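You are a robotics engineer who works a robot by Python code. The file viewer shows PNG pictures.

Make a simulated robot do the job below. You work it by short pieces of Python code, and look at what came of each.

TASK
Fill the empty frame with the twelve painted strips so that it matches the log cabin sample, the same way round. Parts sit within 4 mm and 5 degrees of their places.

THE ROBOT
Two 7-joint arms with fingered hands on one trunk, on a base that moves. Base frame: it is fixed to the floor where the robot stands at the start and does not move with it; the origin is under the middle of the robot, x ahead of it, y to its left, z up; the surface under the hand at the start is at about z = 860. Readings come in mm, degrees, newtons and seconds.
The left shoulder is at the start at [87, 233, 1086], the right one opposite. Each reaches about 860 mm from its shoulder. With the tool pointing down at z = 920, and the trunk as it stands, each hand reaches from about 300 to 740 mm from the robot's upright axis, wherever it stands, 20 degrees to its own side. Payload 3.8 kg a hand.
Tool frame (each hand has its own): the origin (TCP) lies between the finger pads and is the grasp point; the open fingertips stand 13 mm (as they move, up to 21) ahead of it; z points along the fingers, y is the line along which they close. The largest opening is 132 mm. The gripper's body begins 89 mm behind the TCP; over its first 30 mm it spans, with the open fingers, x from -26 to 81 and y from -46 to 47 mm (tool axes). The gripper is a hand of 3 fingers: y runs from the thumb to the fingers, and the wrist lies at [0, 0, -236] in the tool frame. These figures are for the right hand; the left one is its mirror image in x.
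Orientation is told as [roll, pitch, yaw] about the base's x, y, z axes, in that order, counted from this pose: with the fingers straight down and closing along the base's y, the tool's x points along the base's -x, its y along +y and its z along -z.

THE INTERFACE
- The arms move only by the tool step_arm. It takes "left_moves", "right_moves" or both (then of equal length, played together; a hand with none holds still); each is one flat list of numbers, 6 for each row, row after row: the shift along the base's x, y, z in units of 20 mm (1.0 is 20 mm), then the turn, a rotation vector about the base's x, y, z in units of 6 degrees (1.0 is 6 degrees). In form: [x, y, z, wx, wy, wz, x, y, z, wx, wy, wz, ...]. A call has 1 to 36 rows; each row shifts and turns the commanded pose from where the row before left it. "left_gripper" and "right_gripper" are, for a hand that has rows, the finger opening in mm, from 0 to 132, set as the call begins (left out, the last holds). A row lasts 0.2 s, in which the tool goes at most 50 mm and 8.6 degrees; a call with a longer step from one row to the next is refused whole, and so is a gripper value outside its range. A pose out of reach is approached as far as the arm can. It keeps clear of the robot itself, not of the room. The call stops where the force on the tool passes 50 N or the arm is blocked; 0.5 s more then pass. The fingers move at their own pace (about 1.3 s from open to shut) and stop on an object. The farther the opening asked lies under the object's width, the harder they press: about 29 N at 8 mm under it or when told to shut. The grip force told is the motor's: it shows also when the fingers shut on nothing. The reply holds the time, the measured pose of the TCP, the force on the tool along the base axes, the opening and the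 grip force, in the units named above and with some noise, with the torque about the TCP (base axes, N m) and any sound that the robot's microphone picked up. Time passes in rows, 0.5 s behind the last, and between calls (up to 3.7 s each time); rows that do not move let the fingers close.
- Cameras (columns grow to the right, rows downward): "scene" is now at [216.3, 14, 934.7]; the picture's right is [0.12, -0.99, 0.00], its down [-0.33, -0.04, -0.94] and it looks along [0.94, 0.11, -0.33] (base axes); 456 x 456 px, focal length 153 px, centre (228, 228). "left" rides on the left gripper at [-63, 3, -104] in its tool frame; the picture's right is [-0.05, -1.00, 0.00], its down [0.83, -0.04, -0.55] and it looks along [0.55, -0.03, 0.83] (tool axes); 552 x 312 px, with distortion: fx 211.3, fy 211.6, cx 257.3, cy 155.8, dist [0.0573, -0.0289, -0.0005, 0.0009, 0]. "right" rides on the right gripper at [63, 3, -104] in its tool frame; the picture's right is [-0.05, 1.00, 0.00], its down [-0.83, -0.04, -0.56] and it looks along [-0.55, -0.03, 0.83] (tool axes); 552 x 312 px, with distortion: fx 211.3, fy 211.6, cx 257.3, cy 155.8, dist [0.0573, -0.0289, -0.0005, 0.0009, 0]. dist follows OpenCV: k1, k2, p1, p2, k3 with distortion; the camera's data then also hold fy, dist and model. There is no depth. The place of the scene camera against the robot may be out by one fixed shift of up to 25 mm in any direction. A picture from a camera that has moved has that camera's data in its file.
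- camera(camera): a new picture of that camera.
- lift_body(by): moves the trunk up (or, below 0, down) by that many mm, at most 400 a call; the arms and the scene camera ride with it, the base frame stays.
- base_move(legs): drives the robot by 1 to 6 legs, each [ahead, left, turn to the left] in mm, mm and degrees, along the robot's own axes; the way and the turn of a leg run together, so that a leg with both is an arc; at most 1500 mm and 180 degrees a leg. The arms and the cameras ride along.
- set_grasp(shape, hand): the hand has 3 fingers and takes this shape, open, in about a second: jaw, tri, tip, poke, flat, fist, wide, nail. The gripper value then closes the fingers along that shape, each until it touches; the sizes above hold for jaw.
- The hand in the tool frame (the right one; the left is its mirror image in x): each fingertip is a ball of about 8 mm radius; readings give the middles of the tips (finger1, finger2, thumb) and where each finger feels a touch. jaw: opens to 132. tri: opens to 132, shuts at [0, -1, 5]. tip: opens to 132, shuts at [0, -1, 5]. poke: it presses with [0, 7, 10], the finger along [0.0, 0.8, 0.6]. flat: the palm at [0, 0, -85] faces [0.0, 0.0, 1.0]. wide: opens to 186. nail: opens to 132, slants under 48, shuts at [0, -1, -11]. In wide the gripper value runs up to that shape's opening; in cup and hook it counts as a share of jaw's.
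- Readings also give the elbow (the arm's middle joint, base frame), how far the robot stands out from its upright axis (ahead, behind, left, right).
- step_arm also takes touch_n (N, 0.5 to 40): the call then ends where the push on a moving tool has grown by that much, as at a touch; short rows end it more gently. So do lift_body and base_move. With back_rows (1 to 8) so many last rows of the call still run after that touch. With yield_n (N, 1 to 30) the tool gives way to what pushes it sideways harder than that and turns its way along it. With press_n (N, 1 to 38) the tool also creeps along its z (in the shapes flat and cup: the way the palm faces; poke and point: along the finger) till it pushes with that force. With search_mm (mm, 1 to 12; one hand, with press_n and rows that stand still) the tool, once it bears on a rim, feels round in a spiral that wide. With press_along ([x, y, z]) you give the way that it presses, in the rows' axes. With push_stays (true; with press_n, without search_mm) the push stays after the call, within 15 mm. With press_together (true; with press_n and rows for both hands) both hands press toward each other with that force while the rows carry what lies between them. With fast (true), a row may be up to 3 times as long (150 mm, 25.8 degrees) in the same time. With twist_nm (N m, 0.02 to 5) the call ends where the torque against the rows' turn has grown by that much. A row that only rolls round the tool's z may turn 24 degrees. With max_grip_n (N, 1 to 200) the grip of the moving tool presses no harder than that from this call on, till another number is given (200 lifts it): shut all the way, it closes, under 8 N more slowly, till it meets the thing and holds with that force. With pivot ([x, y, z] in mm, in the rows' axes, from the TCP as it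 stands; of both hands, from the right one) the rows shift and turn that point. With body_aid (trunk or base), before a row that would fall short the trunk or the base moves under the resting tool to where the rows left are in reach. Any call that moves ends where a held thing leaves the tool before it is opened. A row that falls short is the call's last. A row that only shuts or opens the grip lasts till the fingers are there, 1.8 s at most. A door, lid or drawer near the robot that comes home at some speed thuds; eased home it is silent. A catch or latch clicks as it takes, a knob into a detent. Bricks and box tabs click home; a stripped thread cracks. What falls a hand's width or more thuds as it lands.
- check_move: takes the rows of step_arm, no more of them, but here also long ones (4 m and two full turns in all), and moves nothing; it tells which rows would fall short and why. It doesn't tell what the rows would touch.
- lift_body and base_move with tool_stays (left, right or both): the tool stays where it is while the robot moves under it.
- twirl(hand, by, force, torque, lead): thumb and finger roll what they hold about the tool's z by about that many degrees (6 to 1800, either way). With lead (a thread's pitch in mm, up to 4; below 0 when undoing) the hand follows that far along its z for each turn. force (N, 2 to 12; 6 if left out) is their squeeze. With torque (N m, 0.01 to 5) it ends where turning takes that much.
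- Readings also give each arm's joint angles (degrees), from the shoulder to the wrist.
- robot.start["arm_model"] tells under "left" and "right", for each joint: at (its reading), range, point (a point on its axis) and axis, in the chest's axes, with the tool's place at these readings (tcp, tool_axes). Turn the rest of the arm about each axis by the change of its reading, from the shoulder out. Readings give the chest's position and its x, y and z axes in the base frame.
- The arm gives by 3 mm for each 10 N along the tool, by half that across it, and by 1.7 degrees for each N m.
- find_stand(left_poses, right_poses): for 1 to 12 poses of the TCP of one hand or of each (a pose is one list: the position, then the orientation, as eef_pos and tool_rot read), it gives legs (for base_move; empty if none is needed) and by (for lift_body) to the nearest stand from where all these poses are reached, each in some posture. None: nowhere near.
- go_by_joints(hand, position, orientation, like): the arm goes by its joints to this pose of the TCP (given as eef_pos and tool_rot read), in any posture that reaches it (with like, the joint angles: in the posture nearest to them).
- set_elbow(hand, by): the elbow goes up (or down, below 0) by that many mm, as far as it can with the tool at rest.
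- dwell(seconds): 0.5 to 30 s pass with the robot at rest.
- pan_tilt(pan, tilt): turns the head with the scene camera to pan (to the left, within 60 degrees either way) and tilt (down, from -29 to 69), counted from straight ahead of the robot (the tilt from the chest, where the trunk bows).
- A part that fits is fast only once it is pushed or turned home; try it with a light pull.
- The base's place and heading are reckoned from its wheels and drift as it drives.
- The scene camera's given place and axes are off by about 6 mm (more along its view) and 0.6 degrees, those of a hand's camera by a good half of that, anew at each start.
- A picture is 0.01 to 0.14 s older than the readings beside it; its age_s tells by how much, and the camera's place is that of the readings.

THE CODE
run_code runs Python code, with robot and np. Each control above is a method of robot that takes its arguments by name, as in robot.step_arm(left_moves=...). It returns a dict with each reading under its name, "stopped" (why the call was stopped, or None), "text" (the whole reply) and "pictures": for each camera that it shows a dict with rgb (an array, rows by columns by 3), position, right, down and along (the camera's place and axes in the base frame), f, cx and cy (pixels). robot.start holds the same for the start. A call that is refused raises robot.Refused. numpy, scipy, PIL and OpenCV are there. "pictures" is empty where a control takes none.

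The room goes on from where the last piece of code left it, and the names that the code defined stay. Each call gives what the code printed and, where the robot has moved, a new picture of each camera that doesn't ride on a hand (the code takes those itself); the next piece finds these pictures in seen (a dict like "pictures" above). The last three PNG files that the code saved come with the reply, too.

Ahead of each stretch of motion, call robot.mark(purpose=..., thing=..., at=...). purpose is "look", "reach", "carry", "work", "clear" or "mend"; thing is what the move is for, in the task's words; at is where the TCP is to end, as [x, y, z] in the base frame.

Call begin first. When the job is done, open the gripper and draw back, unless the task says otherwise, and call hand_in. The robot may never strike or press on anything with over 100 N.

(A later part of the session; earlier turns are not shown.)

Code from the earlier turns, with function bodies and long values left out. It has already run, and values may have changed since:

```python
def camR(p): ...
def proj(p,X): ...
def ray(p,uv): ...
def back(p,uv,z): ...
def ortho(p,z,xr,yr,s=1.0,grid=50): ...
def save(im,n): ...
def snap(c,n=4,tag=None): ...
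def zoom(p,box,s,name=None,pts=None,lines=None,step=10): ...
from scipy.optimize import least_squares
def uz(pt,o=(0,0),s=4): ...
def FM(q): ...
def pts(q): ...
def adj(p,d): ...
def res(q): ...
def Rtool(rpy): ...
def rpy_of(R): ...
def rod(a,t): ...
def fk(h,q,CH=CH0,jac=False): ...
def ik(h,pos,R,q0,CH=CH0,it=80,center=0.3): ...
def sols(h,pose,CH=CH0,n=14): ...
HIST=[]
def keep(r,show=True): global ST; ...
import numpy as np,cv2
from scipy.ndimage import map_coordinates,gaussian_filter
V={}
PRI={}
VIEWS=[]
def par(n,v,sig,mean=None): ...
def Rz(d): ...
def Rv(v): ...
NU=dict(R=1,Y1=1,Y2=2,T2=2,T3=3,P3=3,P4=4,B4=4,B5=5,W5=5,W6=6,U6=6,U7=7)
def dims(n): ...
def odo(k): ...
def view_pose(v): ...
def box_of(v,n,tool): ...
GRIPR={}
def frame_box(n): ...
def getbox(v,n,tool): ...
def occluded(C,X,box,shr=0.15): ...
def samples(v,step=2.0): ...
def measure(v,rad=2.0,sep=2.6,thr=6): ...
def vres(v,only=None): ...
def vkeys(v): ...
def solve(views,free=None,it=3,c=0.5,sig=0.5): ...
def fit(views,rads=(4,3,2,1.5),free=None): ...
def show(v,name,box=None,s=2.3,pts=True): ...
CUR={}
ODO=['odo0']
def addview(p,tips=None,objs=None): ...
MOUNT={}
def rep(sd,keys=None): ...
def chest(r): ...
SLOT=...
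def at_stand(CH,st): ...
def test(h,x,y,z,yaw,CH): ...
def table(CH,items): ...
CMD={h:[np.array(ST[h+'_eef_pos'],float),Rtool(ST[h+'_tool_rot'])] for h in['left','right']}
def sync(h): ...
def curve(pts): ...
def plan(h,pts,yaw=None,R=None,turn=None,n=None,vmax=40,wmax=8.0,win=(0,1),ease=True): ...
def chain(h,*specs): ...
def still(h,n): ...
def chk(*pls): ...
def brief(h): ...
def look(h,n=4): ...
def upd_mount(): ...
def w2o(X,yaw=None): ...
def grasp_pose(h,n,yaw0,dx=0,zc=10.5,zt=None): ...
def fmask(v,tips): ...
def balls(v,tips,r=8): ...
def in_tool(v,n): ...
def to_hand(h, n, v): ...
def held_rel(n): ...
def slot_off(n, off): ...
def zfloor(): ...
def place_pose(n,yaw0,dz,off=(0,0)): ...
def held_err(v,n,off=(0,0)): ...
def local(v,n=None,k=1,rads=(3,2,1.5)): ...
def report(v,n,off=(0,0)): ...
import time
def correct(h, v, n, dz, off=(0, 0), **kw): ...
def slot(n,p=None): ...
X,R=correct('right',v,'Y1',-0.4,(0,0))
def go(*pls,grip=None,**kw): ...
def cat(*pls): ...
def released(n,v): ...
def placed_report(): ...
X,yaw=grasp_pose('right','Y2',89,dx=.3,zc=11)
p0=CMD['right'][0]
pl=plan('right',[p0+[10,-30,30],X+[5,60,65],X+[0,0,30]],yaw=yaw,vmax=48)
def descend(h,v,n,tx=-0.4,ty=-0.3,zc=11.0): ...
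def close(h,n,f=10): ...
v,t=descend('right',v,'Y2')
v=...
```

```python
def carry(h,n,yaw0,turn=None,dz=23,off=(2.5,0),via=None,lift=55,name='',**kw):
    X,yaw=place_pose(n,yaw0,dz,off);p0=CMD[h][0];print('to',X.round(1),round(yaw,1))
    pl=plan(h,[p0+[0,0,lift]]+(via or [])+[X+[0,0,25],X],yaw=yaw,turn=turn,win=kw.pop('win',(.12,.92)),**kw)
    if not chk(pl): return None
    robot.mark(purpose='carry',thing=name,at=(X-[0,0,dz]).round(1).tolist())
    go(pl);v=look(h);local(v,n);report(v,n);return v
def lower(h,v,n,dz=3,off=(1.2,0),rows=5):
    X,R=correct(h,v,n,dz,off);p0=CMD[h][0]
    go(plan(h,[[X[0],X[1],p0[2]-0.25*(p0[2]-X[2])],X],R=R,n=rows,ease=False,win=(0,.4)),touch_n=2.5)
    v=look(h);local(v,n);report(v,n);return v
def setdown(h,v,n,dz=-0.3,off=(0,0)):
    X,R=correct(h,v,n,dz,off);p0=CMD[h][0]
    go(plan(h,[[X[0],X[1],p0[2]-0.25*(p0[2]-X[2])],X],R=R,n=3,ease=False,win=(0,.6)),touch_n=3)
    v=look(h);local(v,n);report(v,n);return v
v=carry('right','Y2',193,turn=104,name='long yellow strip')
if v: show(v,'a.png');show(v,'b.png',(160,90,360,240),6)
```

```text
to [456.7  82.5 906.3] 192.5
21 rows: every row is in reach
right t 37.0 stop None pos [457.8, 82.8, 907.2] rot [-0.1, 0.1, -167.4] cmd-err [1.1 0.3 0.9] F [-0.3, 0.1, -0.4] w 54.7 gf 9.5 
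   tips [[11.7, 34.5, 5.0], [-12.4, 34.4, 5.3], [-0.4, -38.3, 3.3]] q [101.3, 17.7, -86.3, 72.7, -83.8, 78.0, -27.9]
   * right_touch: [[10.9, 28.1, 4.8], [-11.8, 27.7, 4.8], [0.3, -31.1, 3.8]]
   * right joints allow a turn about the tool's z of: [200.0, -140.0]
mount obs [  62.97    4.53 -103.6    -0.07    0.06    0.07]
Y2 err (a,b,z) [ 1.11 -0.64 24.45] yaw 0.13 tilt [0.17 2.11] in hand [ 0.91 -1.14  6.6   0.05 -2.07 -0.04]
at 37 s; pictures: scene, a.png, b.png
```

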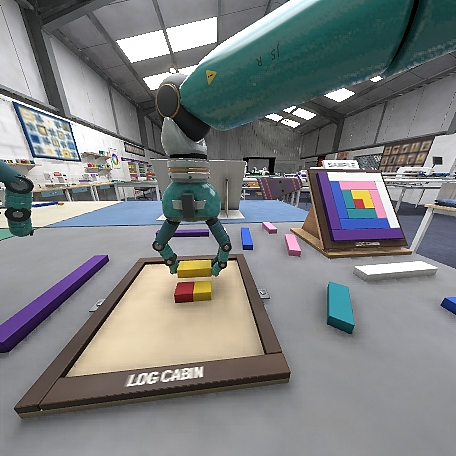

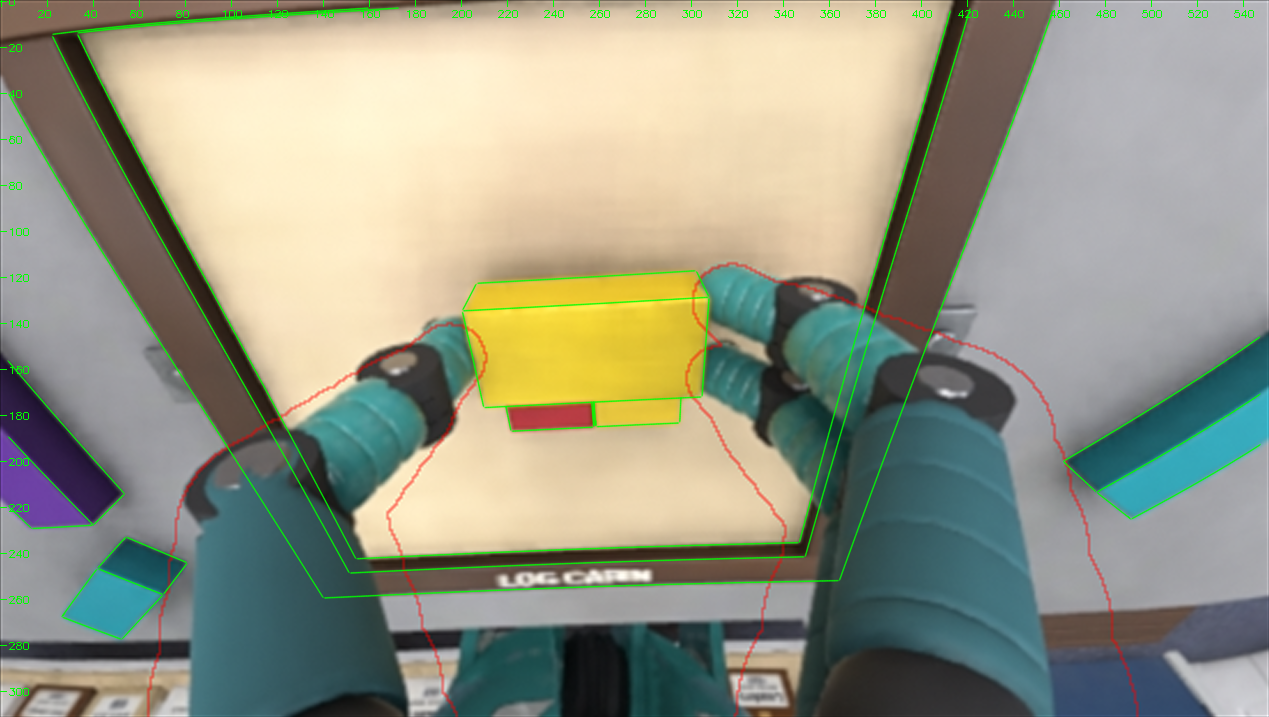

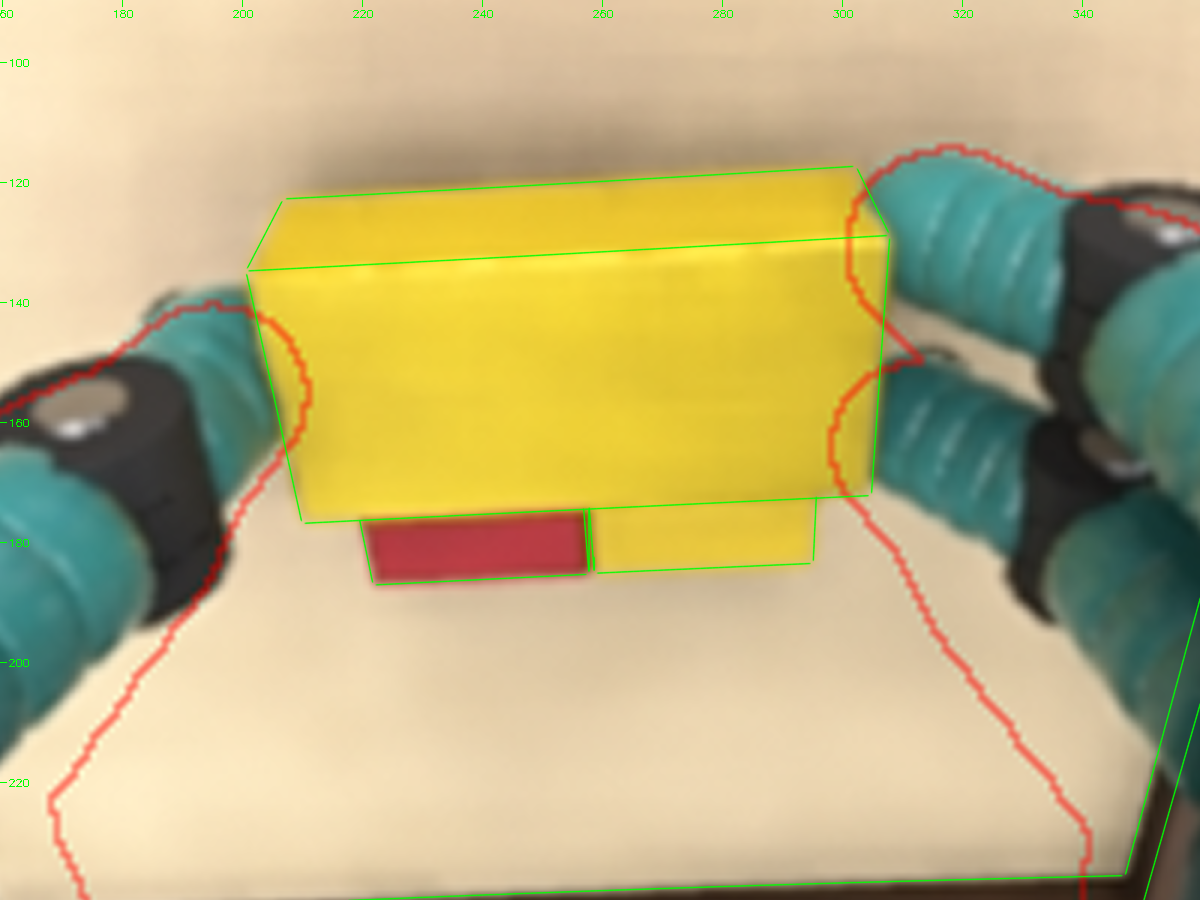

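```python
def to_hand(h,n,v):
    t,R=in_tool(v,n);key=n+'_h%d'%len(VIEWS)+h;GRIPR[key]=R
    par(key,np.r_[t,0,0,0],[.7,.7,.25,.25,.25,1.0]);CUR[n]=('hand',key);return key
PRI[CUR['Y2'][1]][1][:]=[.7,.7,.25,.25,.25,1.0]
local(v,'Y2');report(v,'Y2')
v=lower('right',v,'Y2',3,(1.5,0))
if ST['stopped'] is None:
    v=setdown('right',v,'Y2',off=(0.2,0))
show(v,'b.png',(160,90,360,240),6);
```

```text
Y2 err (a,b,z) [ 0.98 -0.62 24.37] yaw 0.04 tilt [0.14 0.16] in hand [ 0.79 -1.15  6.68  0.03 -0.11  0.05]
right t 38.5 stop None pos [458.5, 83.9, 885.2] rot [-0.1, 0.1, -167.5] cmd-err [1.5 0.7 0.3] F [0.2, -0.3, -0.5] w 54.7 gf 9.9 
   tips [[11.7, 34.5, 5.0], [-12.4, 34.4, 5.3], [-0.4, -38.3, 3.3]] q [99.5, 16.6, -87.5, 71.6, -85.2, 76.2, -28.2]
   * right_touch: [[11.1, 28.1, 5.2], [-11.2, 28.4, 5.7], [0.2, -31.1, 3.7]]
   * right joints allow a turn about the tool's z of: [200.0, -140.0]
mount obs [  62.22    5.07 -104.3     0.01    0.04   -0.05]
Y2 err (a,b,z) [ 1.74 -0.62  1.92] yaw 0.39 tilt [0.1 0.2] in hand [ 0.96 -1.01  6.85 -0.01 -0.24 -0.37]
right t 39.3 stop None pos [455.2, 84.6, 883.9] rot [-0.1, 0.2, -167.4] cmd-err [-0.2  1.1  1.2] F [0.8, 0.1, 1.3] w 54.7 gf 9.3 
   tips [[11.7, 34.5, 5.0], [-12.4, 34.4, 5.3], [-0.4, -38.3, 3.3]] q [99.4, 16.6, -87.6, 72.1, -85.4, 76.0, -27.7]
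   * right_touch: [[10.2, 26.7, 5.1], [-12.5, 30.6, 7.1], [-0.2, -32.2, 3.5]]
   * right joints allow a turn about the tool's z of: [200.0, -140.0]
mount obs [  63.68    5.37 -103.29    0.01   -0.02    0.09]
Y2 err (a,b,z) [-0.15  0.52  0.25] yaw 0.44 tilt [0.1  0.15] in hand [ 0.97 -1.04  6.89 -0.02 -0.25 -0.39]
at 39 s; pictures: scene, b.png
```

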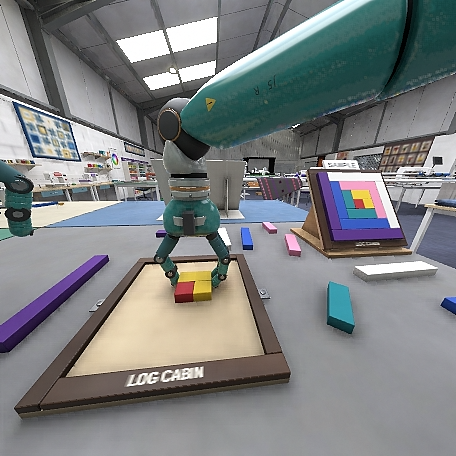

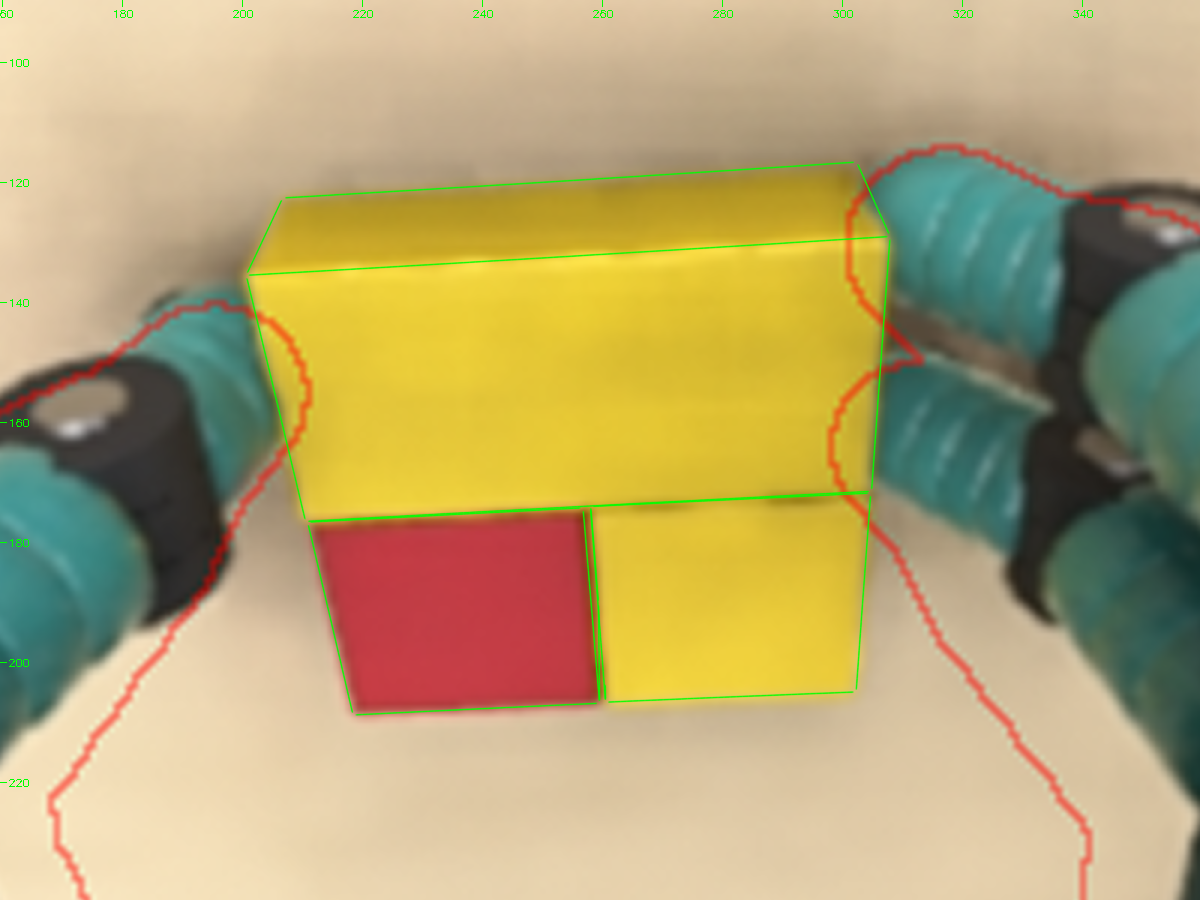

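```python
g=V['T2_t'];print(g)
def Rtilt(yaw,tilt): return Rtool([0,0,yaw])@Rv([0,tilt,0])
for tilt in (0,8,12,16):
    R=Rtilt(g[2]+90,tilt);X=np.array([g[0],g[1],876.]);print(tilt,'wrist',(X-236*R[:,2]).round(0))
    q,e,m,el=ik('left',X,R,ST['left_joint angles'],chest(ST));print(q.round(0),round(e,1),round(m,1),el.round(0))
    pl=plan('left',[X+[0,0,60],X],R=R);chk(pl)
```

```text
[251.40193886 287.09016305 -35.81814269]
0 wrist [ 251.  287. 1112.]
[  63.   92.  -74.  144. -105.   71.   36.] 13.2 0.0 [ 137.  543. 1217.]
6 rows: left hand would fall short: row 4 (row 4: joint 4 at its end (1 is at the shoulder); short by 23.0 mm and 0.0 degrees; another posture of the arm reaches the last pose; with body_aid the robot looks for a place from which the rows are in reach)
8 wrist [ 271.  314. 1110.]
[ 63.  95. -74. 141. -94.  65.  25.] 0.0 3.3 [ 123.  546. 1227.]
6 rows: every row is in reach
12 wrist [ 280.  327. 1107.]
[ 63.  96. -75. 138. -89.  62.  19.] 0.0 6.1 [ 119.  547. 1230.]
6 rows: every row is in reach
16 wrist [ 289.  340. 1103.]
[ 63.  97. -76. 135. -83.  61.  13.] 0.0 8.9 [ 117.  547. 1231.]
6 rows: every row is in reach
at 39 s; pictures: scene
```

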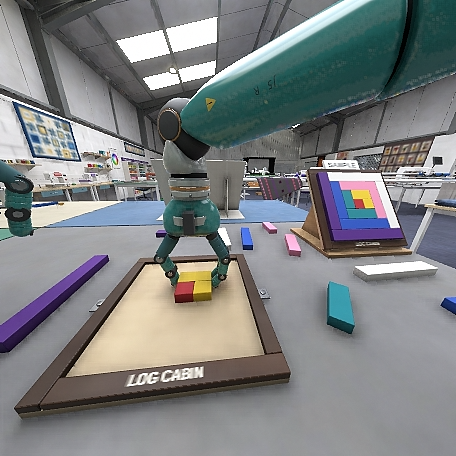

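```python
def release(h,n,v,w,name,up=28):
    released(n,v);p0=CMD[h][0]
    robot.mark(purpose='clear',thing=name,at=(p0+[0,0,up]).round(1).tolist())
    go(cat(still(h,2),plan(h,[p0+[0,0,up]],n=3)),grip=w)
    v=look(h);keys={v['pert']}|{CUR[m][1] for m in SLOT if CUR[m][0]=='floor'}
    for k in keys-{v['pert']}:
        PRI[k][0][:]=V[k]
        if k!=n+'_f': PRI[k][1][:]=[.25,.25,.3]
    fit([v],(3,2,1.5),free=lambda k:k in keys);placed_report();return v
def hover_pose(h,n,yaw0,tilt=0,zc=11,up=30):
    g=V[CUR[n][1]];yaw=g[2]+90*np.round((yaw0-g[2])/90);R=Rtilt(yaw,tilt)
    X=np.array([g[0],g[1],V['z'][0]+zc+up])-R@np.array([-.3,-.5,4.7])
    return w2o(X),odo(ODO[-1])[0].T@R
def descend(h,v,n,tx=-0.3,ty=-0.3,zc=11.0):
    q,tool=view_pose(v);Rb,tb,_=box_of(v,n,tool)
    yaw=rpy_of(tool[0])[2];a=np.degrees(np.arctan2(Rb[1,0],Rb[0,0]));da=(a-yaw+45)%90-45
    newt=tb+[0,0,zc-V['strip'][1]/2]-Rz(da)@tool[0]@np.array([tx,ty,4.7])
    d=odo(ODO[-1])[0].T@(newt-tool[1]);X=CMD[h][0]+d;p0=CMD[h][0]
    print('descend',d.round(1),round(da,1))
    go(plan(h,[[X[0],X[1],p0[2]-0.3*(p0[2]-X[2])],X],R=Rz(da)@CMD[h][1],n=6,ease=False,win=(0,.5)),touch_n=3)
    v=look(h);local(v,n);return v,rel_tips(h,v,n)
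def rel_tips(h,v,n):
    # fingertips in the strip's own axes (along, across, height over its underside)
    q,tool=view_pose(v);Rb,tb,hh=box_of(v,n,tool)
    T=(np.array(ST[h+'_fingertips'])@tool[0].T+tool[1]-tb)@Rb+[0,0,hh[2]];print('tips rel. strip',T.round(1).tolist());return T
def place_pose(h,n,yaw0,dz,off=(0,0)):
    t,R=held_rel(n);c,ang=slot_off(n,off);c[2]=zfloor()+V['strip'][1]/2+dz
    Ro=odo(ODO[-1])[0];Rc=Ro@CMD[h][1];Rc=Rz(yaw0-rpy_of(Rc)[2])@Rc
    Rw=Rc@R;a=np.degrees(np.arctan2(Rw[1,0],Rw[0,0]));per=90 if NU[n]==1 else 180
    Rc=Rz((ang-a+per/2)%per-per/2)@Rc
    return w2o(c-Rc@t),Ro.T@Rc
def carry(h,n,yaw0,turn=None,dz=23,off=(2.5,0),via=None,lift=55,name='',other=None,**kw):
    X,R=place_pose(h,n,yaw0,dz,off);p0=CMD[h][0];print('to',X.round(1),rpy_of(R).round(1))
    pl=plan(h,[p0+[0,0,lift]]+(via or [])+[X+[0,0,25],X],R=R,turn=turn,win=kw.pop('win',(.12,.92)),**kw)
    pls=[pl]+([other] if other else [])
    if not chk(*pls): return None
    robot.mark(purpose='carry',thing=name,at=(X-[0,0,dz]).round(1).tolist())
    go(*pls);v=look(h);local(v,n);report(v,n);return v
v=release('right','Y2',v,80,'long yellow strip');show(v,'a.png',(160,70,360,220),6)
XR,RR=hover_pose('right','T3',244);XL,RL=hover_pose('left','T2',54,tilt=9,zc=11.5)
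p0=CMD['right'][0]
pr=plan('right',[p0+[0,-30,25],XR+[0,40,45],XR],R=RR);pl=plan('left',[XL+[25,5,60],XL],R=RL,n=len(pr['rows']))
if chk(pr,pl):
    robot.mark(purpose='reach',thing='short teal strip (left hand), long teal strip (right hand)',at=(XL-[0,0,30]).round(1).tolist())
    go(pr,pl,grip=dict(right=114,left=86))
    vr=look('right');local(vr,'T3');rel_tips('right',vr,'T3');show(vr,'b.png')
    vl=look('left');local(vl,'T2',rads=(5,3,2,1.5));rel_tips('left',vl,'T2');show(vl,'c.png')
```

```text
right t 41.6 stop None pos [456.5, 82.2, 910.8] rot [-0.1, 0.1, -167.5] cmd-err [ 1.1 -1.3  0.1] F [0.9, 0.2, -0.1] w 81.5 gf 0.1 
   tips [[11.7, 47.7, 6.4], [-11.7, 47.9, 5.6], [0.5, -49.2, 3.6]] q [101.6, 17.9, -86.0, 73.3, -83.7, 78.2, -27.4]
   * right joints allow a turn about the tool's z of: [200.0, -140.0]
mount obs [  61.96    2.97 -102.5     0.04   -0.04    0.  ]
Y1 [0.15 0.4 ] 0.23 | Y2 [-0.15  1.26] 0.1 | 
9 rows: every row is in reach
right t 43.8 stop None pos [439.8, -160.4, 904.9] rot [-0.2, -0.1, -114.8] cmd-err [ 0.7  1.2 -0.5] F [0.7, 0.4, 0.2] w 113.3 gf 0.0 
   tips [[11.5, 65.1, 6.4], [-12.1, 64.7, 5.0], [0.1, -65.8, 4.0]] q [91.8, 58.1, -86.1, 106.2, -88.2, 75.3, -88.2]
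   * left joints allow a turn about the tool's z of: [190.0, -150.0]
   * right joints allow a turn about the tool's z of: [260.0, -80.0]
left t 43.8 stop None pos [249.0, 287.5, 907.0] rot [-0.1, 8.4, 54.4] cmd-err [-2.3 -0.2  1.2] F [0.0, -0.6, 1.0] w 83.0 gf 0.0 
   tips [[-12.5, 51.0, 4.9], [11.9, 51.2, 4.3], [-0.1, -52.0, 3.8]] q [70.2, 99.1, -76.4, 142.3, -87.4, 65.6, 22.7]
   * left joints allow a turn about the tool's z of: [190.0, -150.0]
   * right joints allow a turn about the tool's z of: [260.0, -80.0]
mount obs [  61.35    5.03 -103.43   -0.     -0.11    0.11]
tips rel. strip [[65.1, 10.9, 38.6], [64.8, -12.7, 40.0], [-65.7, -1.0, 41.7]]
mount obs [ -65.42    1.57 -104.08    0.14    0.13   -0.19]
tips rel. strip [[-53.0, 10.8, 39.8], [-52.9, -13.2, 43.9], [50.2, -0.2, 42.6]]
at 44 s; pictures: scene, a.png, b.png, c.png
```

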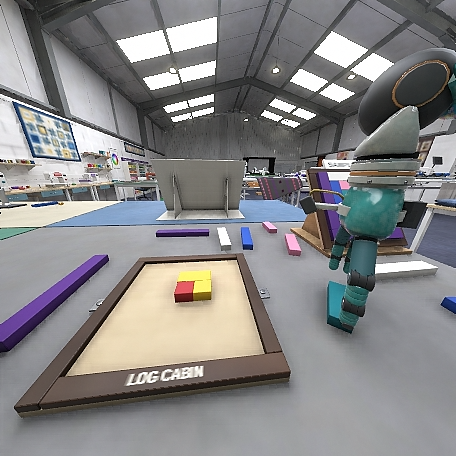

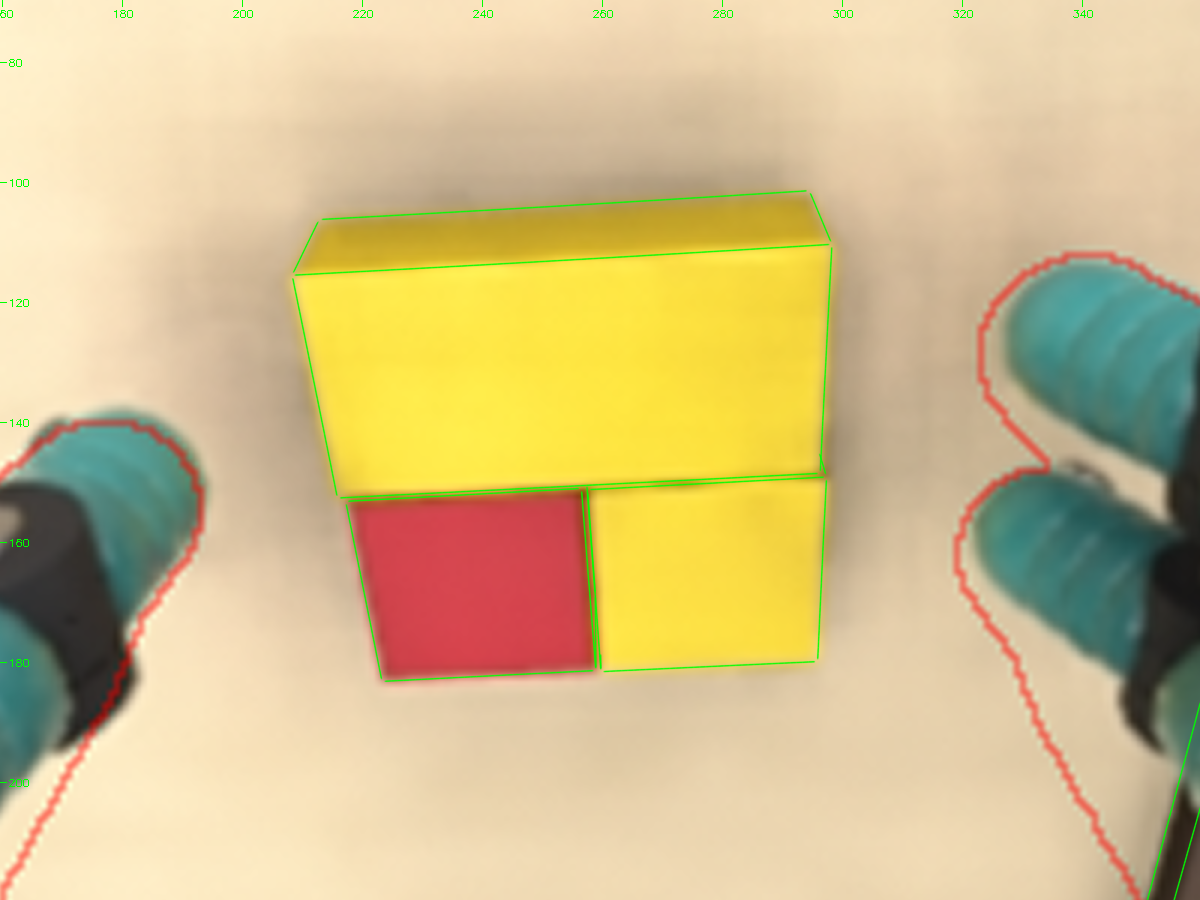

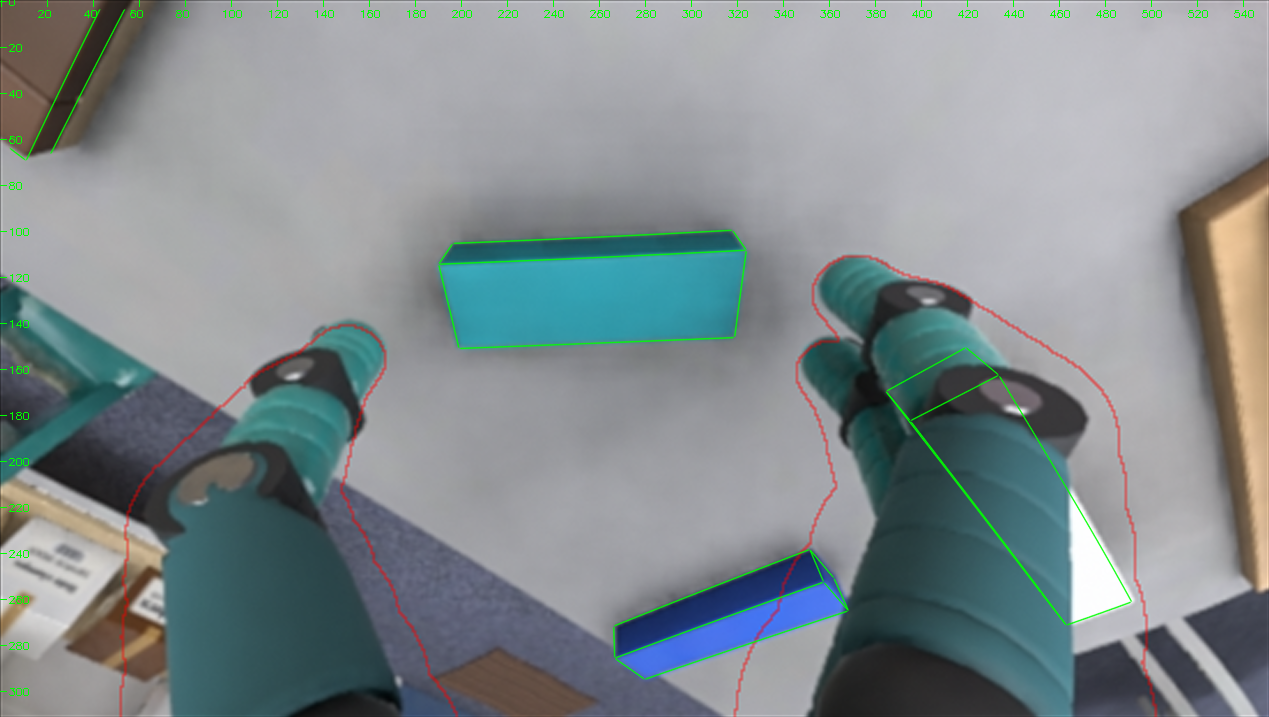

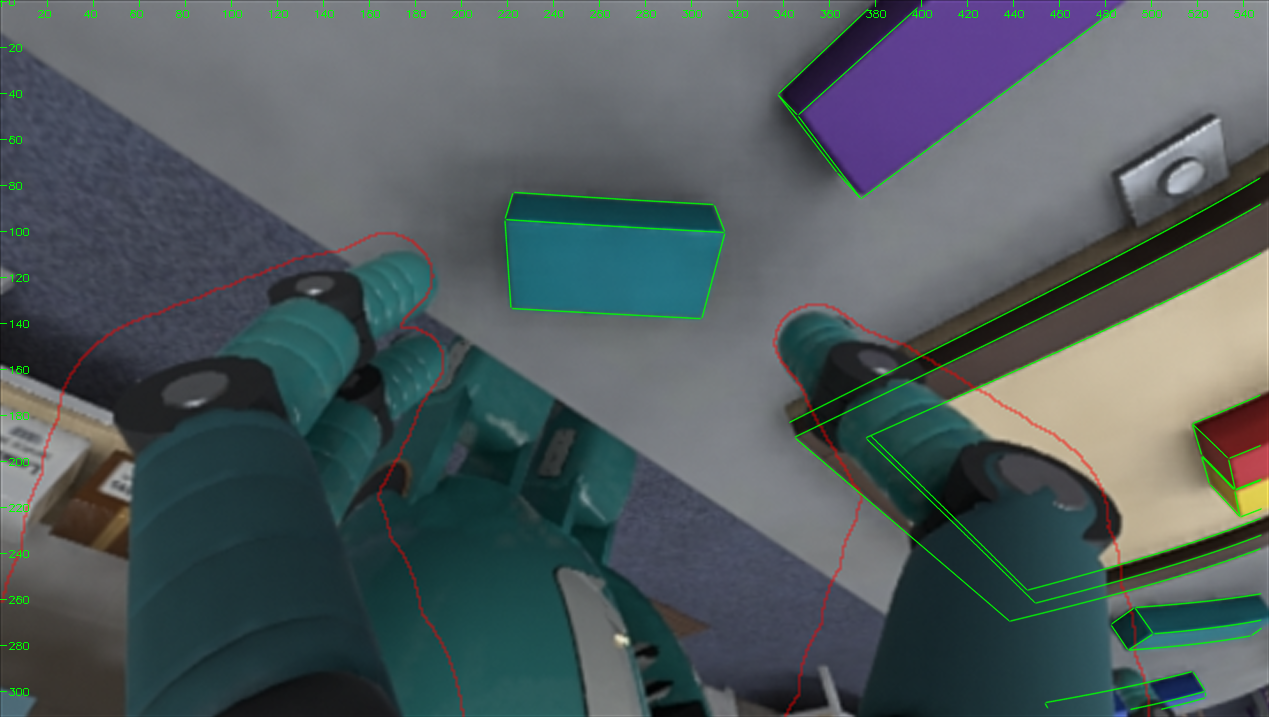

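```python
def tip_circles(v,tips):
    out=[];img=v['img']
    for k,(T,Lc) in enumerate(zip(tips,balls(v,tips,7.5))):
        c=Lc[:-1].mean(0);r=np.linalg.norm(Lc-c,axis=1).mean()
        q,tool=view_pose(v);sg=np.sign(T[1])
        d=c-proj(q,tool[1]+tool[0]@(np.array(T)+[0,sg*6,-20]));a0=np.arctan2(d[1],d[0]);c0=c.copy()
        for rad in(6,3,2):
            ang=a0+np.radians(np.linspace(-75,75,31));N=np.c_[np.cos(ang),np.sin(ang)];ts=np.arange(-rad-.5,rad+.51,.25)
            pp=c+(r+ts)[None,:,None]*N[:,None]
            pr=np.stack([map_coordinates(im,[pp[...,1],pp[...,0]],order=1) for im in img],-1)
            ch=(pr[...,1]-pr[...,0])/(pr.sum(-1)+30)*300
            g=-(ch[:,4:]-ch[:,:-4])+0.3*np.linalg.norm(pr[:,4:]-pr[:,:-4],axis=2);off=ts[2:-2][g.argmax(1)]
            E=c+(r+off)[:,None]*N
            s_=least_squares(lambda x:np.r_[np.linalg.norm(E-x[:2],axis=1)-x[2],(x[2]-r)*.5],np.r_[c,r],loss='soft_l1',f_scale=.3)
            c=s_.x[:2];rr=s_.x[2]
        out.append((c,rr,c0,r))
    return out
def drawc(v,C,name):
    t=np.linspace(0,2*np.pi,50);zoom(v['p'],(140,90,380,200),5,name,lines=[c+r*np.c_[np.cos(t),np.sin(t)] for c,r,_,_ in C])
TR=[(VIEWS[i],[h_ for h_ in HIST if abs(h_['time']-tt)<.05][0]) for i,tt in[(16,28.6),(17,30.3),(9,12.9)]]
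for w,hh in TR:
    C=tip_circles(w,hh['right_fingertips']);print('R',[((c-c0).round(1).tolist(),round(rr-r,1)) for c,rr,c0,r in C])
drawc(TR[0][0],tip_circles(TR[0][0],TR[0][1]['right_fingertips']),'a.png')
C=tip_circles(vl,ST['left_fingertips']);print('L',[((c-c0).round(1).tolist(),round(rr-r,1)) for c,rr,c0,r in C]);drawc(vl,C,'b.png')
C=tip_circles(VIEWS[6],HIST[1]['left_fingertips']);print('L',[((c-c0).round(1).tolist(),round(rr-r,1)) for c,rr,c0,r in C])
print(V['camleft'],V['camright'],MOUNT['left'][1],MOUNT['right'][1])
```

```text
R [([-0.2, -1.7], np.float64(-0.2)), ([-1.1, -3.7], np.float64(-1.0)), ([2.3, -3.4], np.float64(0.9))]
R [([-0.2, -1.3], np.float64(0.5)), ([-0.1, -4.2], np.float64(-0.1)), ([2.3, -3.6], np.float64(0.9))]
R [([-0.3, -1.8], np.float64(-0.4)), ([1.9, -1.7], np.float64(0.6)), ([2.6, -3.1], np.float64(0.5))]
L [([6.4, 5.0], np.float64(-0.8)), ([6.3, 1.2], np.float64(-1.3)), ([0.5, 3.4], np.float64(1.2))]
L [([4.9, -0.1], np.float64(-2.0)), ([3.0, 1.3], np.float64(-0.4)), ([1.6, 2.4], np.float64(1.1))]
[ 1.65817396  2.8643419   3.60999263 -0.04194025 -0.08382971 -0.09654134] [ 4.98354635  0.6951238  -2.33486588  0.14902408 -0.0142774   0.13226643] [ -63.51970831    3.27432173 -104.66914969] [  63.81663998    2.85259969 -103.01821716]
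at 44 s; pictures: a.png, b.png
```

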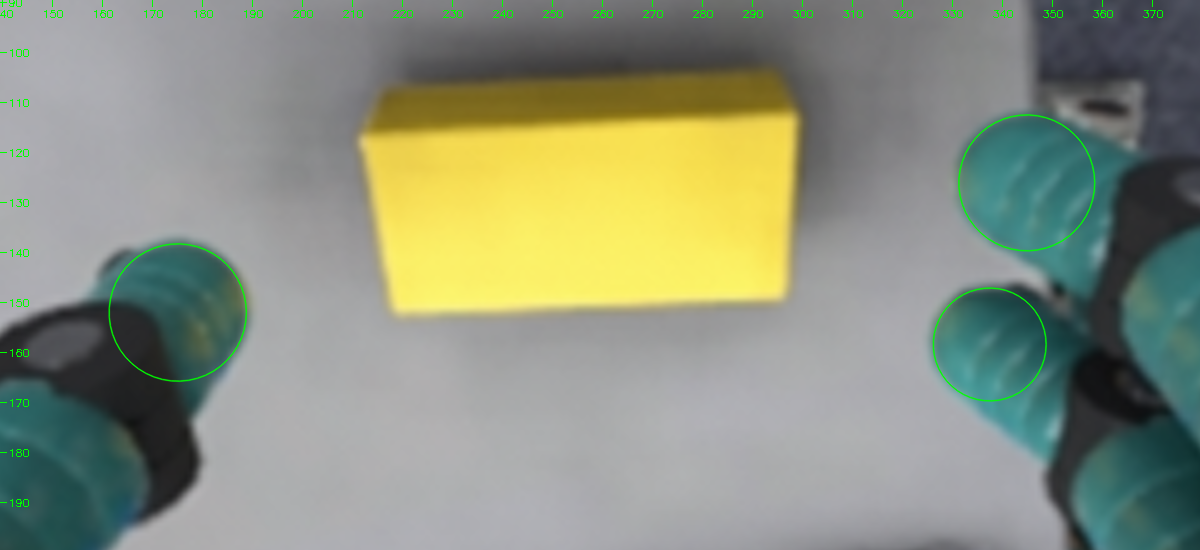

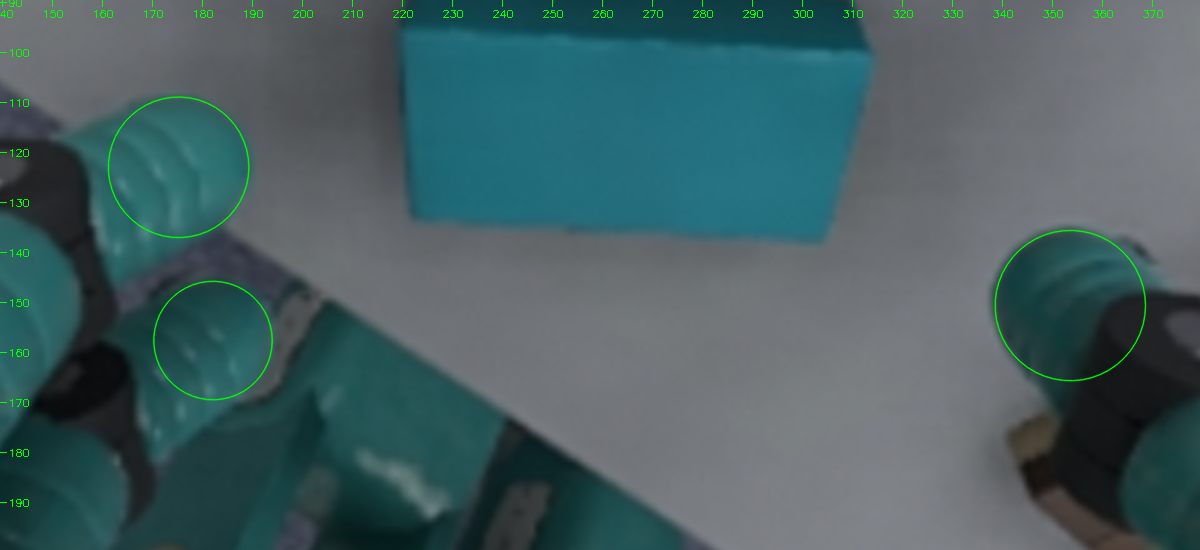

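```python
upd_mount();print(MOUNT['left'][1],MOUNT['right'][1])
for w in VIEWS:
    if w['hand']: PRI[w['pert']][1][:]=[.7,.7,.7,.1,.1,.1]
# objects that moved while gripping / releasing get loose priors again
for k in ['Y1_f','Y2_f']: PRI[k][1][:]=[3,3,4]
t0=time.time();sd=fit(VIEWS,(1.5,1.5));print(time.time()-t0)
rep(sd,['R_f','camleft','camright','frame','fd','strip','z','T2_t','T3_t']);placed_report()
def tipoff():
    o=np.array([[np.r_[c-c0,rr-r] for c,rr,c0,r in tip_circles(w,hh['right_fingertips'])] for w,hh in TR]).mean(0);print('R',o.round(1).tolist())
    l=np.array([np.r_[c-c0,rr-r] for c,rr,c0,r in tip_circles(vl,ST['left_fingertips'])]);print('L',l.round(1).tolist());return o,l
o,l=tipoff()
```

```text
[ -64.15210667    2.70542379 -104.47131706] [  63.77170649    3.35647973 -103.4358888 ]
48.039674520492554
R_f [423.65  91.54  12.73] +- [0.25 0.25 0.22]
camleft [ 0.19  2.65  2.86 -0.02 -0.2  -0.01] +- [0.51 0.5  0.5  0.06 0.06 0.06]
camright [ 4.98 -0.01 -2.41  0.15 -0.03  0.24] +- [0.24 0.25 0.29 0.03 0.04 0.05]
frame [423.65  91.43  12.73] +- [0.25 0.25 0.05]
fd [211.46 249.41] +- [0.19 0.23]
strip [29.14 16.94 29.94] +- [0.03 0.03 0.04]
z [859.63   8.47   7.36] +- [0.32 0.05 0.03]
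T2_t [252.99 288.31 -36.13] +- [0.4  0.39 0.14]
T3_t [ 439.68 -162.09  -25.29] +- [0.23 0.22 0.08]
Y1 [0.14 0.42] 0.3 | Y2 [-0.28  1.27] 0.08 | 
R [[-0.4, -1.0, -0.0], [0.1, -2.5, -0.0], [1.8, -3.0, 0.8]]
L [[6.3, 1.6, -0.6], [6.4, -1.4, -1.2], [2.9, 1.1, 1.6]]
at 44 s; pictures: none, as the robot has not moved
```

```python
tipsL=np.array(ST['left_fingertips']);CL=tip_circles(vl,tipsL);obs=np.array([c for c,_,_,_ in CL]);tmpl=o[:,:2]*[-1,1]*0.8
m0=V['camleft'].copy()
def rs(x):
    V['camleft'][:3]=x;pred=np.array([Lc[:-1].mean(0) for Lc in balls(vl,tipsL,7.5)])+tmpl
    return np.r_[(pred-obs).ravel()/0.8,(x-m0[:3])/3]
s_=least_squares(rs,m0[:3]);print(s_.x,s_.fun.round(1));V['camleft'][:3]=s_.x
PRI['camleft'][0][:3]=s_.x;PRI['camleft'][1][:3]=0.25
for w in VIEWS:
    if w['hand']=='left': PRI[w['pert']][1][:3]=2.0
LV=[w for w in VIEWS if w['hand']=='left']
sd=fit(LV,(3,2,1.5),free=lambda k:k in [w['pert'] for w in LV]+['camleft','T2_t']);rep(sd)
fmask(vl,tipsL);rel_tips('left',vl,'T2');tipoff();
_addview=addview
def addview(p,tips=None,objs=None):
    v=_addview(p,tips,objs)
    if v['hand']: PRI[v['pert']][1][:]=[2,2,1.2,.12,.12,.12] if v['hand']=='left' else [1,1,.8,.1,.1,.1]
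    return v
```

```text
[-1.33558469  5.74058932  2.47310322] [ 0.7  0.2 -0.9  1.6 -0.  -1.8 -0.5  1.  -0.1]
T2_t [252.84 288.39 -36.06] +- [0.17 0.12 0.23]
camleft [-1.24  5.57  2.5  -0.01 -0.17 -0.  ] +- [0.24 0.24 0.24 0.06 0.05 0.05]
v1 [-0.9  -3.64 -0.34  0.04 -0.16 -0.04] +- [0.29 0.29 0.26 0.05 0.06 0.05]
v24 [ 0.06 -2.65 -0.03  0.04  0.06 -0.03] +- [0.33 0.29 0.31 0.06 0.08 0.06]
v4 [-0.88 -3.41 -0.44 -0.03  0.07  0.07] +- [0.39 0.32 0.28 0.05 0.07 0.05]
v6 [ 0.72 -3.01 -0.63 -0.06  0.01 -0.04] +- [0.4  0.29 0.34 0.06 0.07 0.05]
tips rel. strip [[-50.7, 7.4, 39.9], [-50.6, -16.6, 44.0], [52.4, -3.5, 42.8]]
R [[-0.4, -1.0, -0.0], [0.1, -2.5, -0.0], [1.8, -3.0, 0.8]]
L [[0.4, -0.9, -0.4], [1.1, -3.2, -1.1], [-1.3, -1.2, 1.3]]
at 44 s; pictures: none, as the robot has not moved
```

```python
HOFF=dict(left=np.array([-.3,-3.,-.3]),right=np.zeros(3))
def addview(p,tips=None,objs=None):
    v=_addview(p,tips,objs)
    if v['hand']:
        PRI[v['pert']][1][:]=[1.5,1.5,1.0,.12,.12,.12] if v['hand']=='left' else [1,1,.8,.1,.1,.1]
        V[v['pert']][:3]=PRI[v['pert']][0][:3]=HOFF[v['hand']]
    return v
_hp,_pp=hover_pose,place_pose
def hover_pose(h,*a,**k):
    X,R=_hp(h,*a,**k);return X-HOFF[h],R
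def place_pose(h,*a,**k):
    X,R=_pp(h,*a,**k);return X-HOFF[h],R
robot.mark(purpose='reach',thing='short teal strip',at=(CMD['left'][0]-[0,0,30]).round(1).tolist())
v,T=descend('left',vl,'T2',tx=0.2,ty=-0.3,zc=11.5)
show(v,'a.png',(140,60,400,260),4.5)
if ST['stopped'] is None and abs(T[:2,1].mean())<1.6:
    v=close('left','T2');rel_tips('left',v,'T2');show(v,'b.png',(140,60,400,260),4.5)
```

```text
descend [  2.1   4.1 -30.4] -0.7
left t 45.5 stop None pos [251.9, 291.5, 876.3] rot [-0.2, 8.6, 53.6] cmd-err [-1.4 -0.3  0.9] F [-0.6, 0.3, -0.1] w 83.0 gf 0.0 
   tips [[-12.5, 51.0, 4.9], [11.9, 51.2, 4.3], [-0.1, -52.0, 3.8]] q [66.4, 96.5, -78.4, 140.3, -92.6, 63.0, 22.0]
   * left joints allow a turn about the tool's z of: [190.0, -150.0]
mount obs [ -62.77    2.26 -104.57    0.25   -0.31   -0.15]
tips rel. strip [[-51.2, 11.9, 10.0], [-51.5, -12.1, 14.2], [51.8, -0.7, 12.9]]
left t 47.5 stop None pos [252.0, 291.8, 876.3] rot [-0.2, 8.5, 53.6] cmd-err [-1.3  0.   0.9] F [1.0, 0.2, 1.9] w 54.5 gf 9.9 
   tips [[-11.9, 35.6, 5.5], [12.6, 34.7, 4.6], [0.6, -36.3, 4.1]] q [66.4, 96.5, -78.4, 140.3, -92.7, 63.1, 22.0]
   * left_touch: [[-12.0, 29.6, 6.4], [11.1, 28.5, 5.3], [0.9, -30.9, 4.1]]
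   * left joints allow a turn about the tool's z of: [190.0, -150.0]
mount obs [ -62.71    2.22 -104.63    0.24   -0.32   -0.14]
gripped [-0.86 -0.63  8.29] -0.3
tips rel. strip [[-36.2, 11.5, 9.7], [-35.4, -12.6, 14.1], [35.7, -1.0, 12.8]]
at 48 s; pictures: scene, a.png, b.png
```

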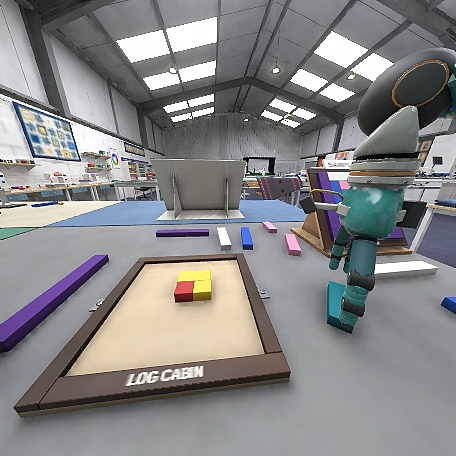

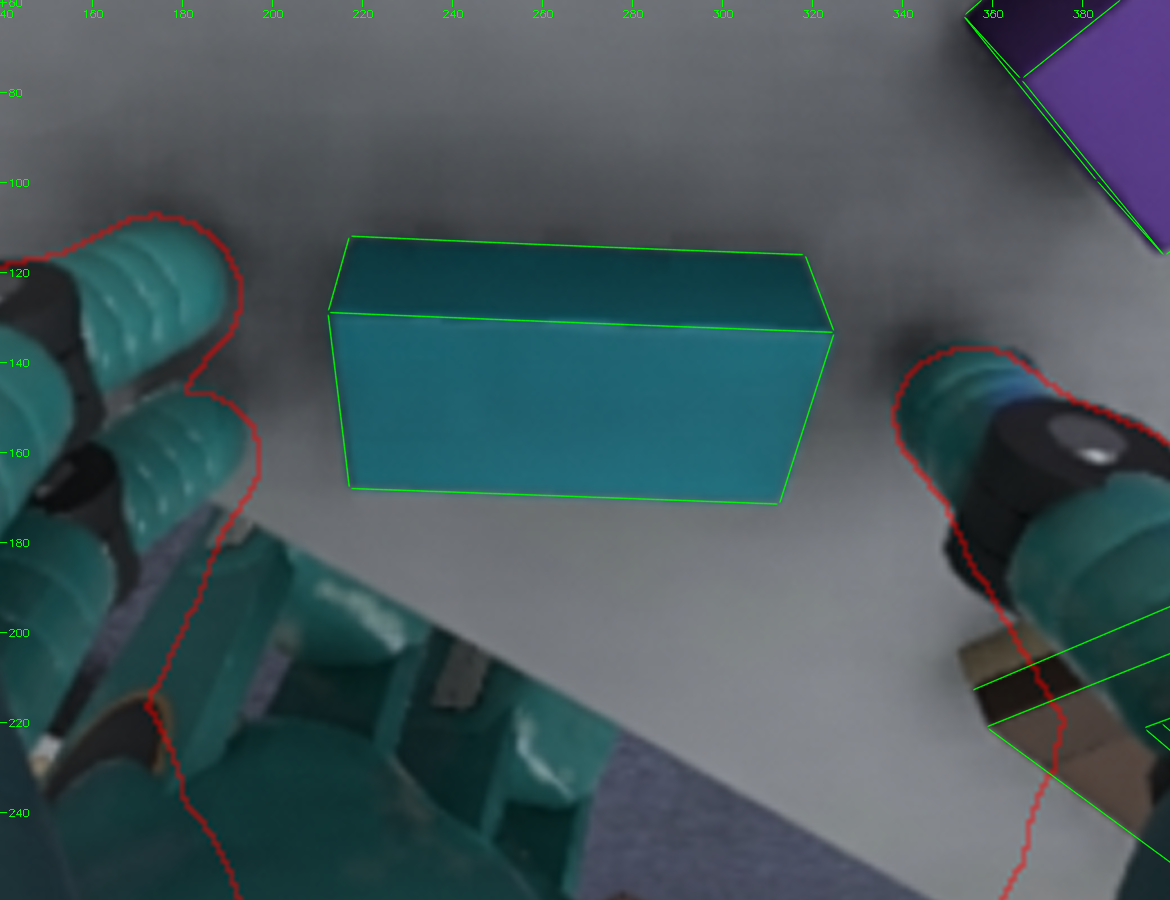

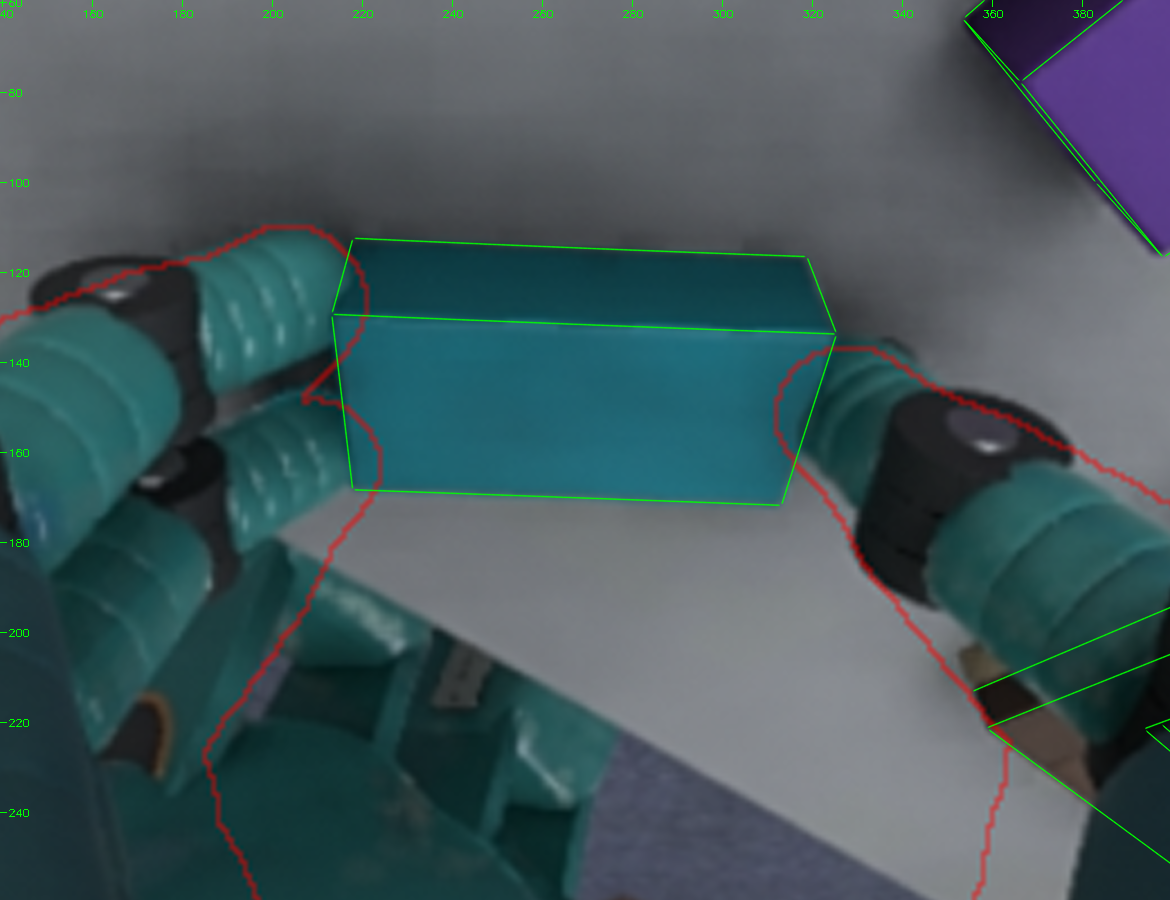

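```python
v=carry('left','T2',103,name='short teal strip',off=(3,0),lift=45)
if v: show(v,'a.png');show(v,'b.png',(160,90,360,240),6);print(V[v['pert']])
```

```text
to [430.6 130.2 908.2] [  0.    9.  102.4]
10 rows: every row is in reach
left t 50.1 stop None pos [429.9, 130.0, 909.8] rot [-0.1, 8.7, 102.6] cmd-err [-0.7 -0.2  1.6] F [-0.5, -0.7, -0.8] w 54.5 gf 10.2 
   tips [[-11.9, 35.6, 5.5], [11.5, 34.0, 5.0], [0.6, -36.3, 4.1]] q [84.1, 59.3, -76.6, 110.9, -91.5, 72.7, 81.8]
   * left_touch: [[-11.8, 29.1, 4.5], [9.9, 29.1, 4.9], [0.2, -30.8, 4.2]]
   * left joints allow a turn about the tool's z of: [250.0, -90.0]
mount obs [ -62.49    2.78 -104.06    0.24   -0.01   -0.14]
T2 err (a,b,z) [ 0.82  2.83 23.49] yaw 0.39 tilt [ 0.07 -0.19] in hand [-0.96 -0.56  8.49  0.03  0.02 -0.04]
[ 1.14670944 -1.65371384 -0.70221085 -0.00963041 -0.042953    0.05357317]
at 50 s; pictures: scene, a.png, b.png
```

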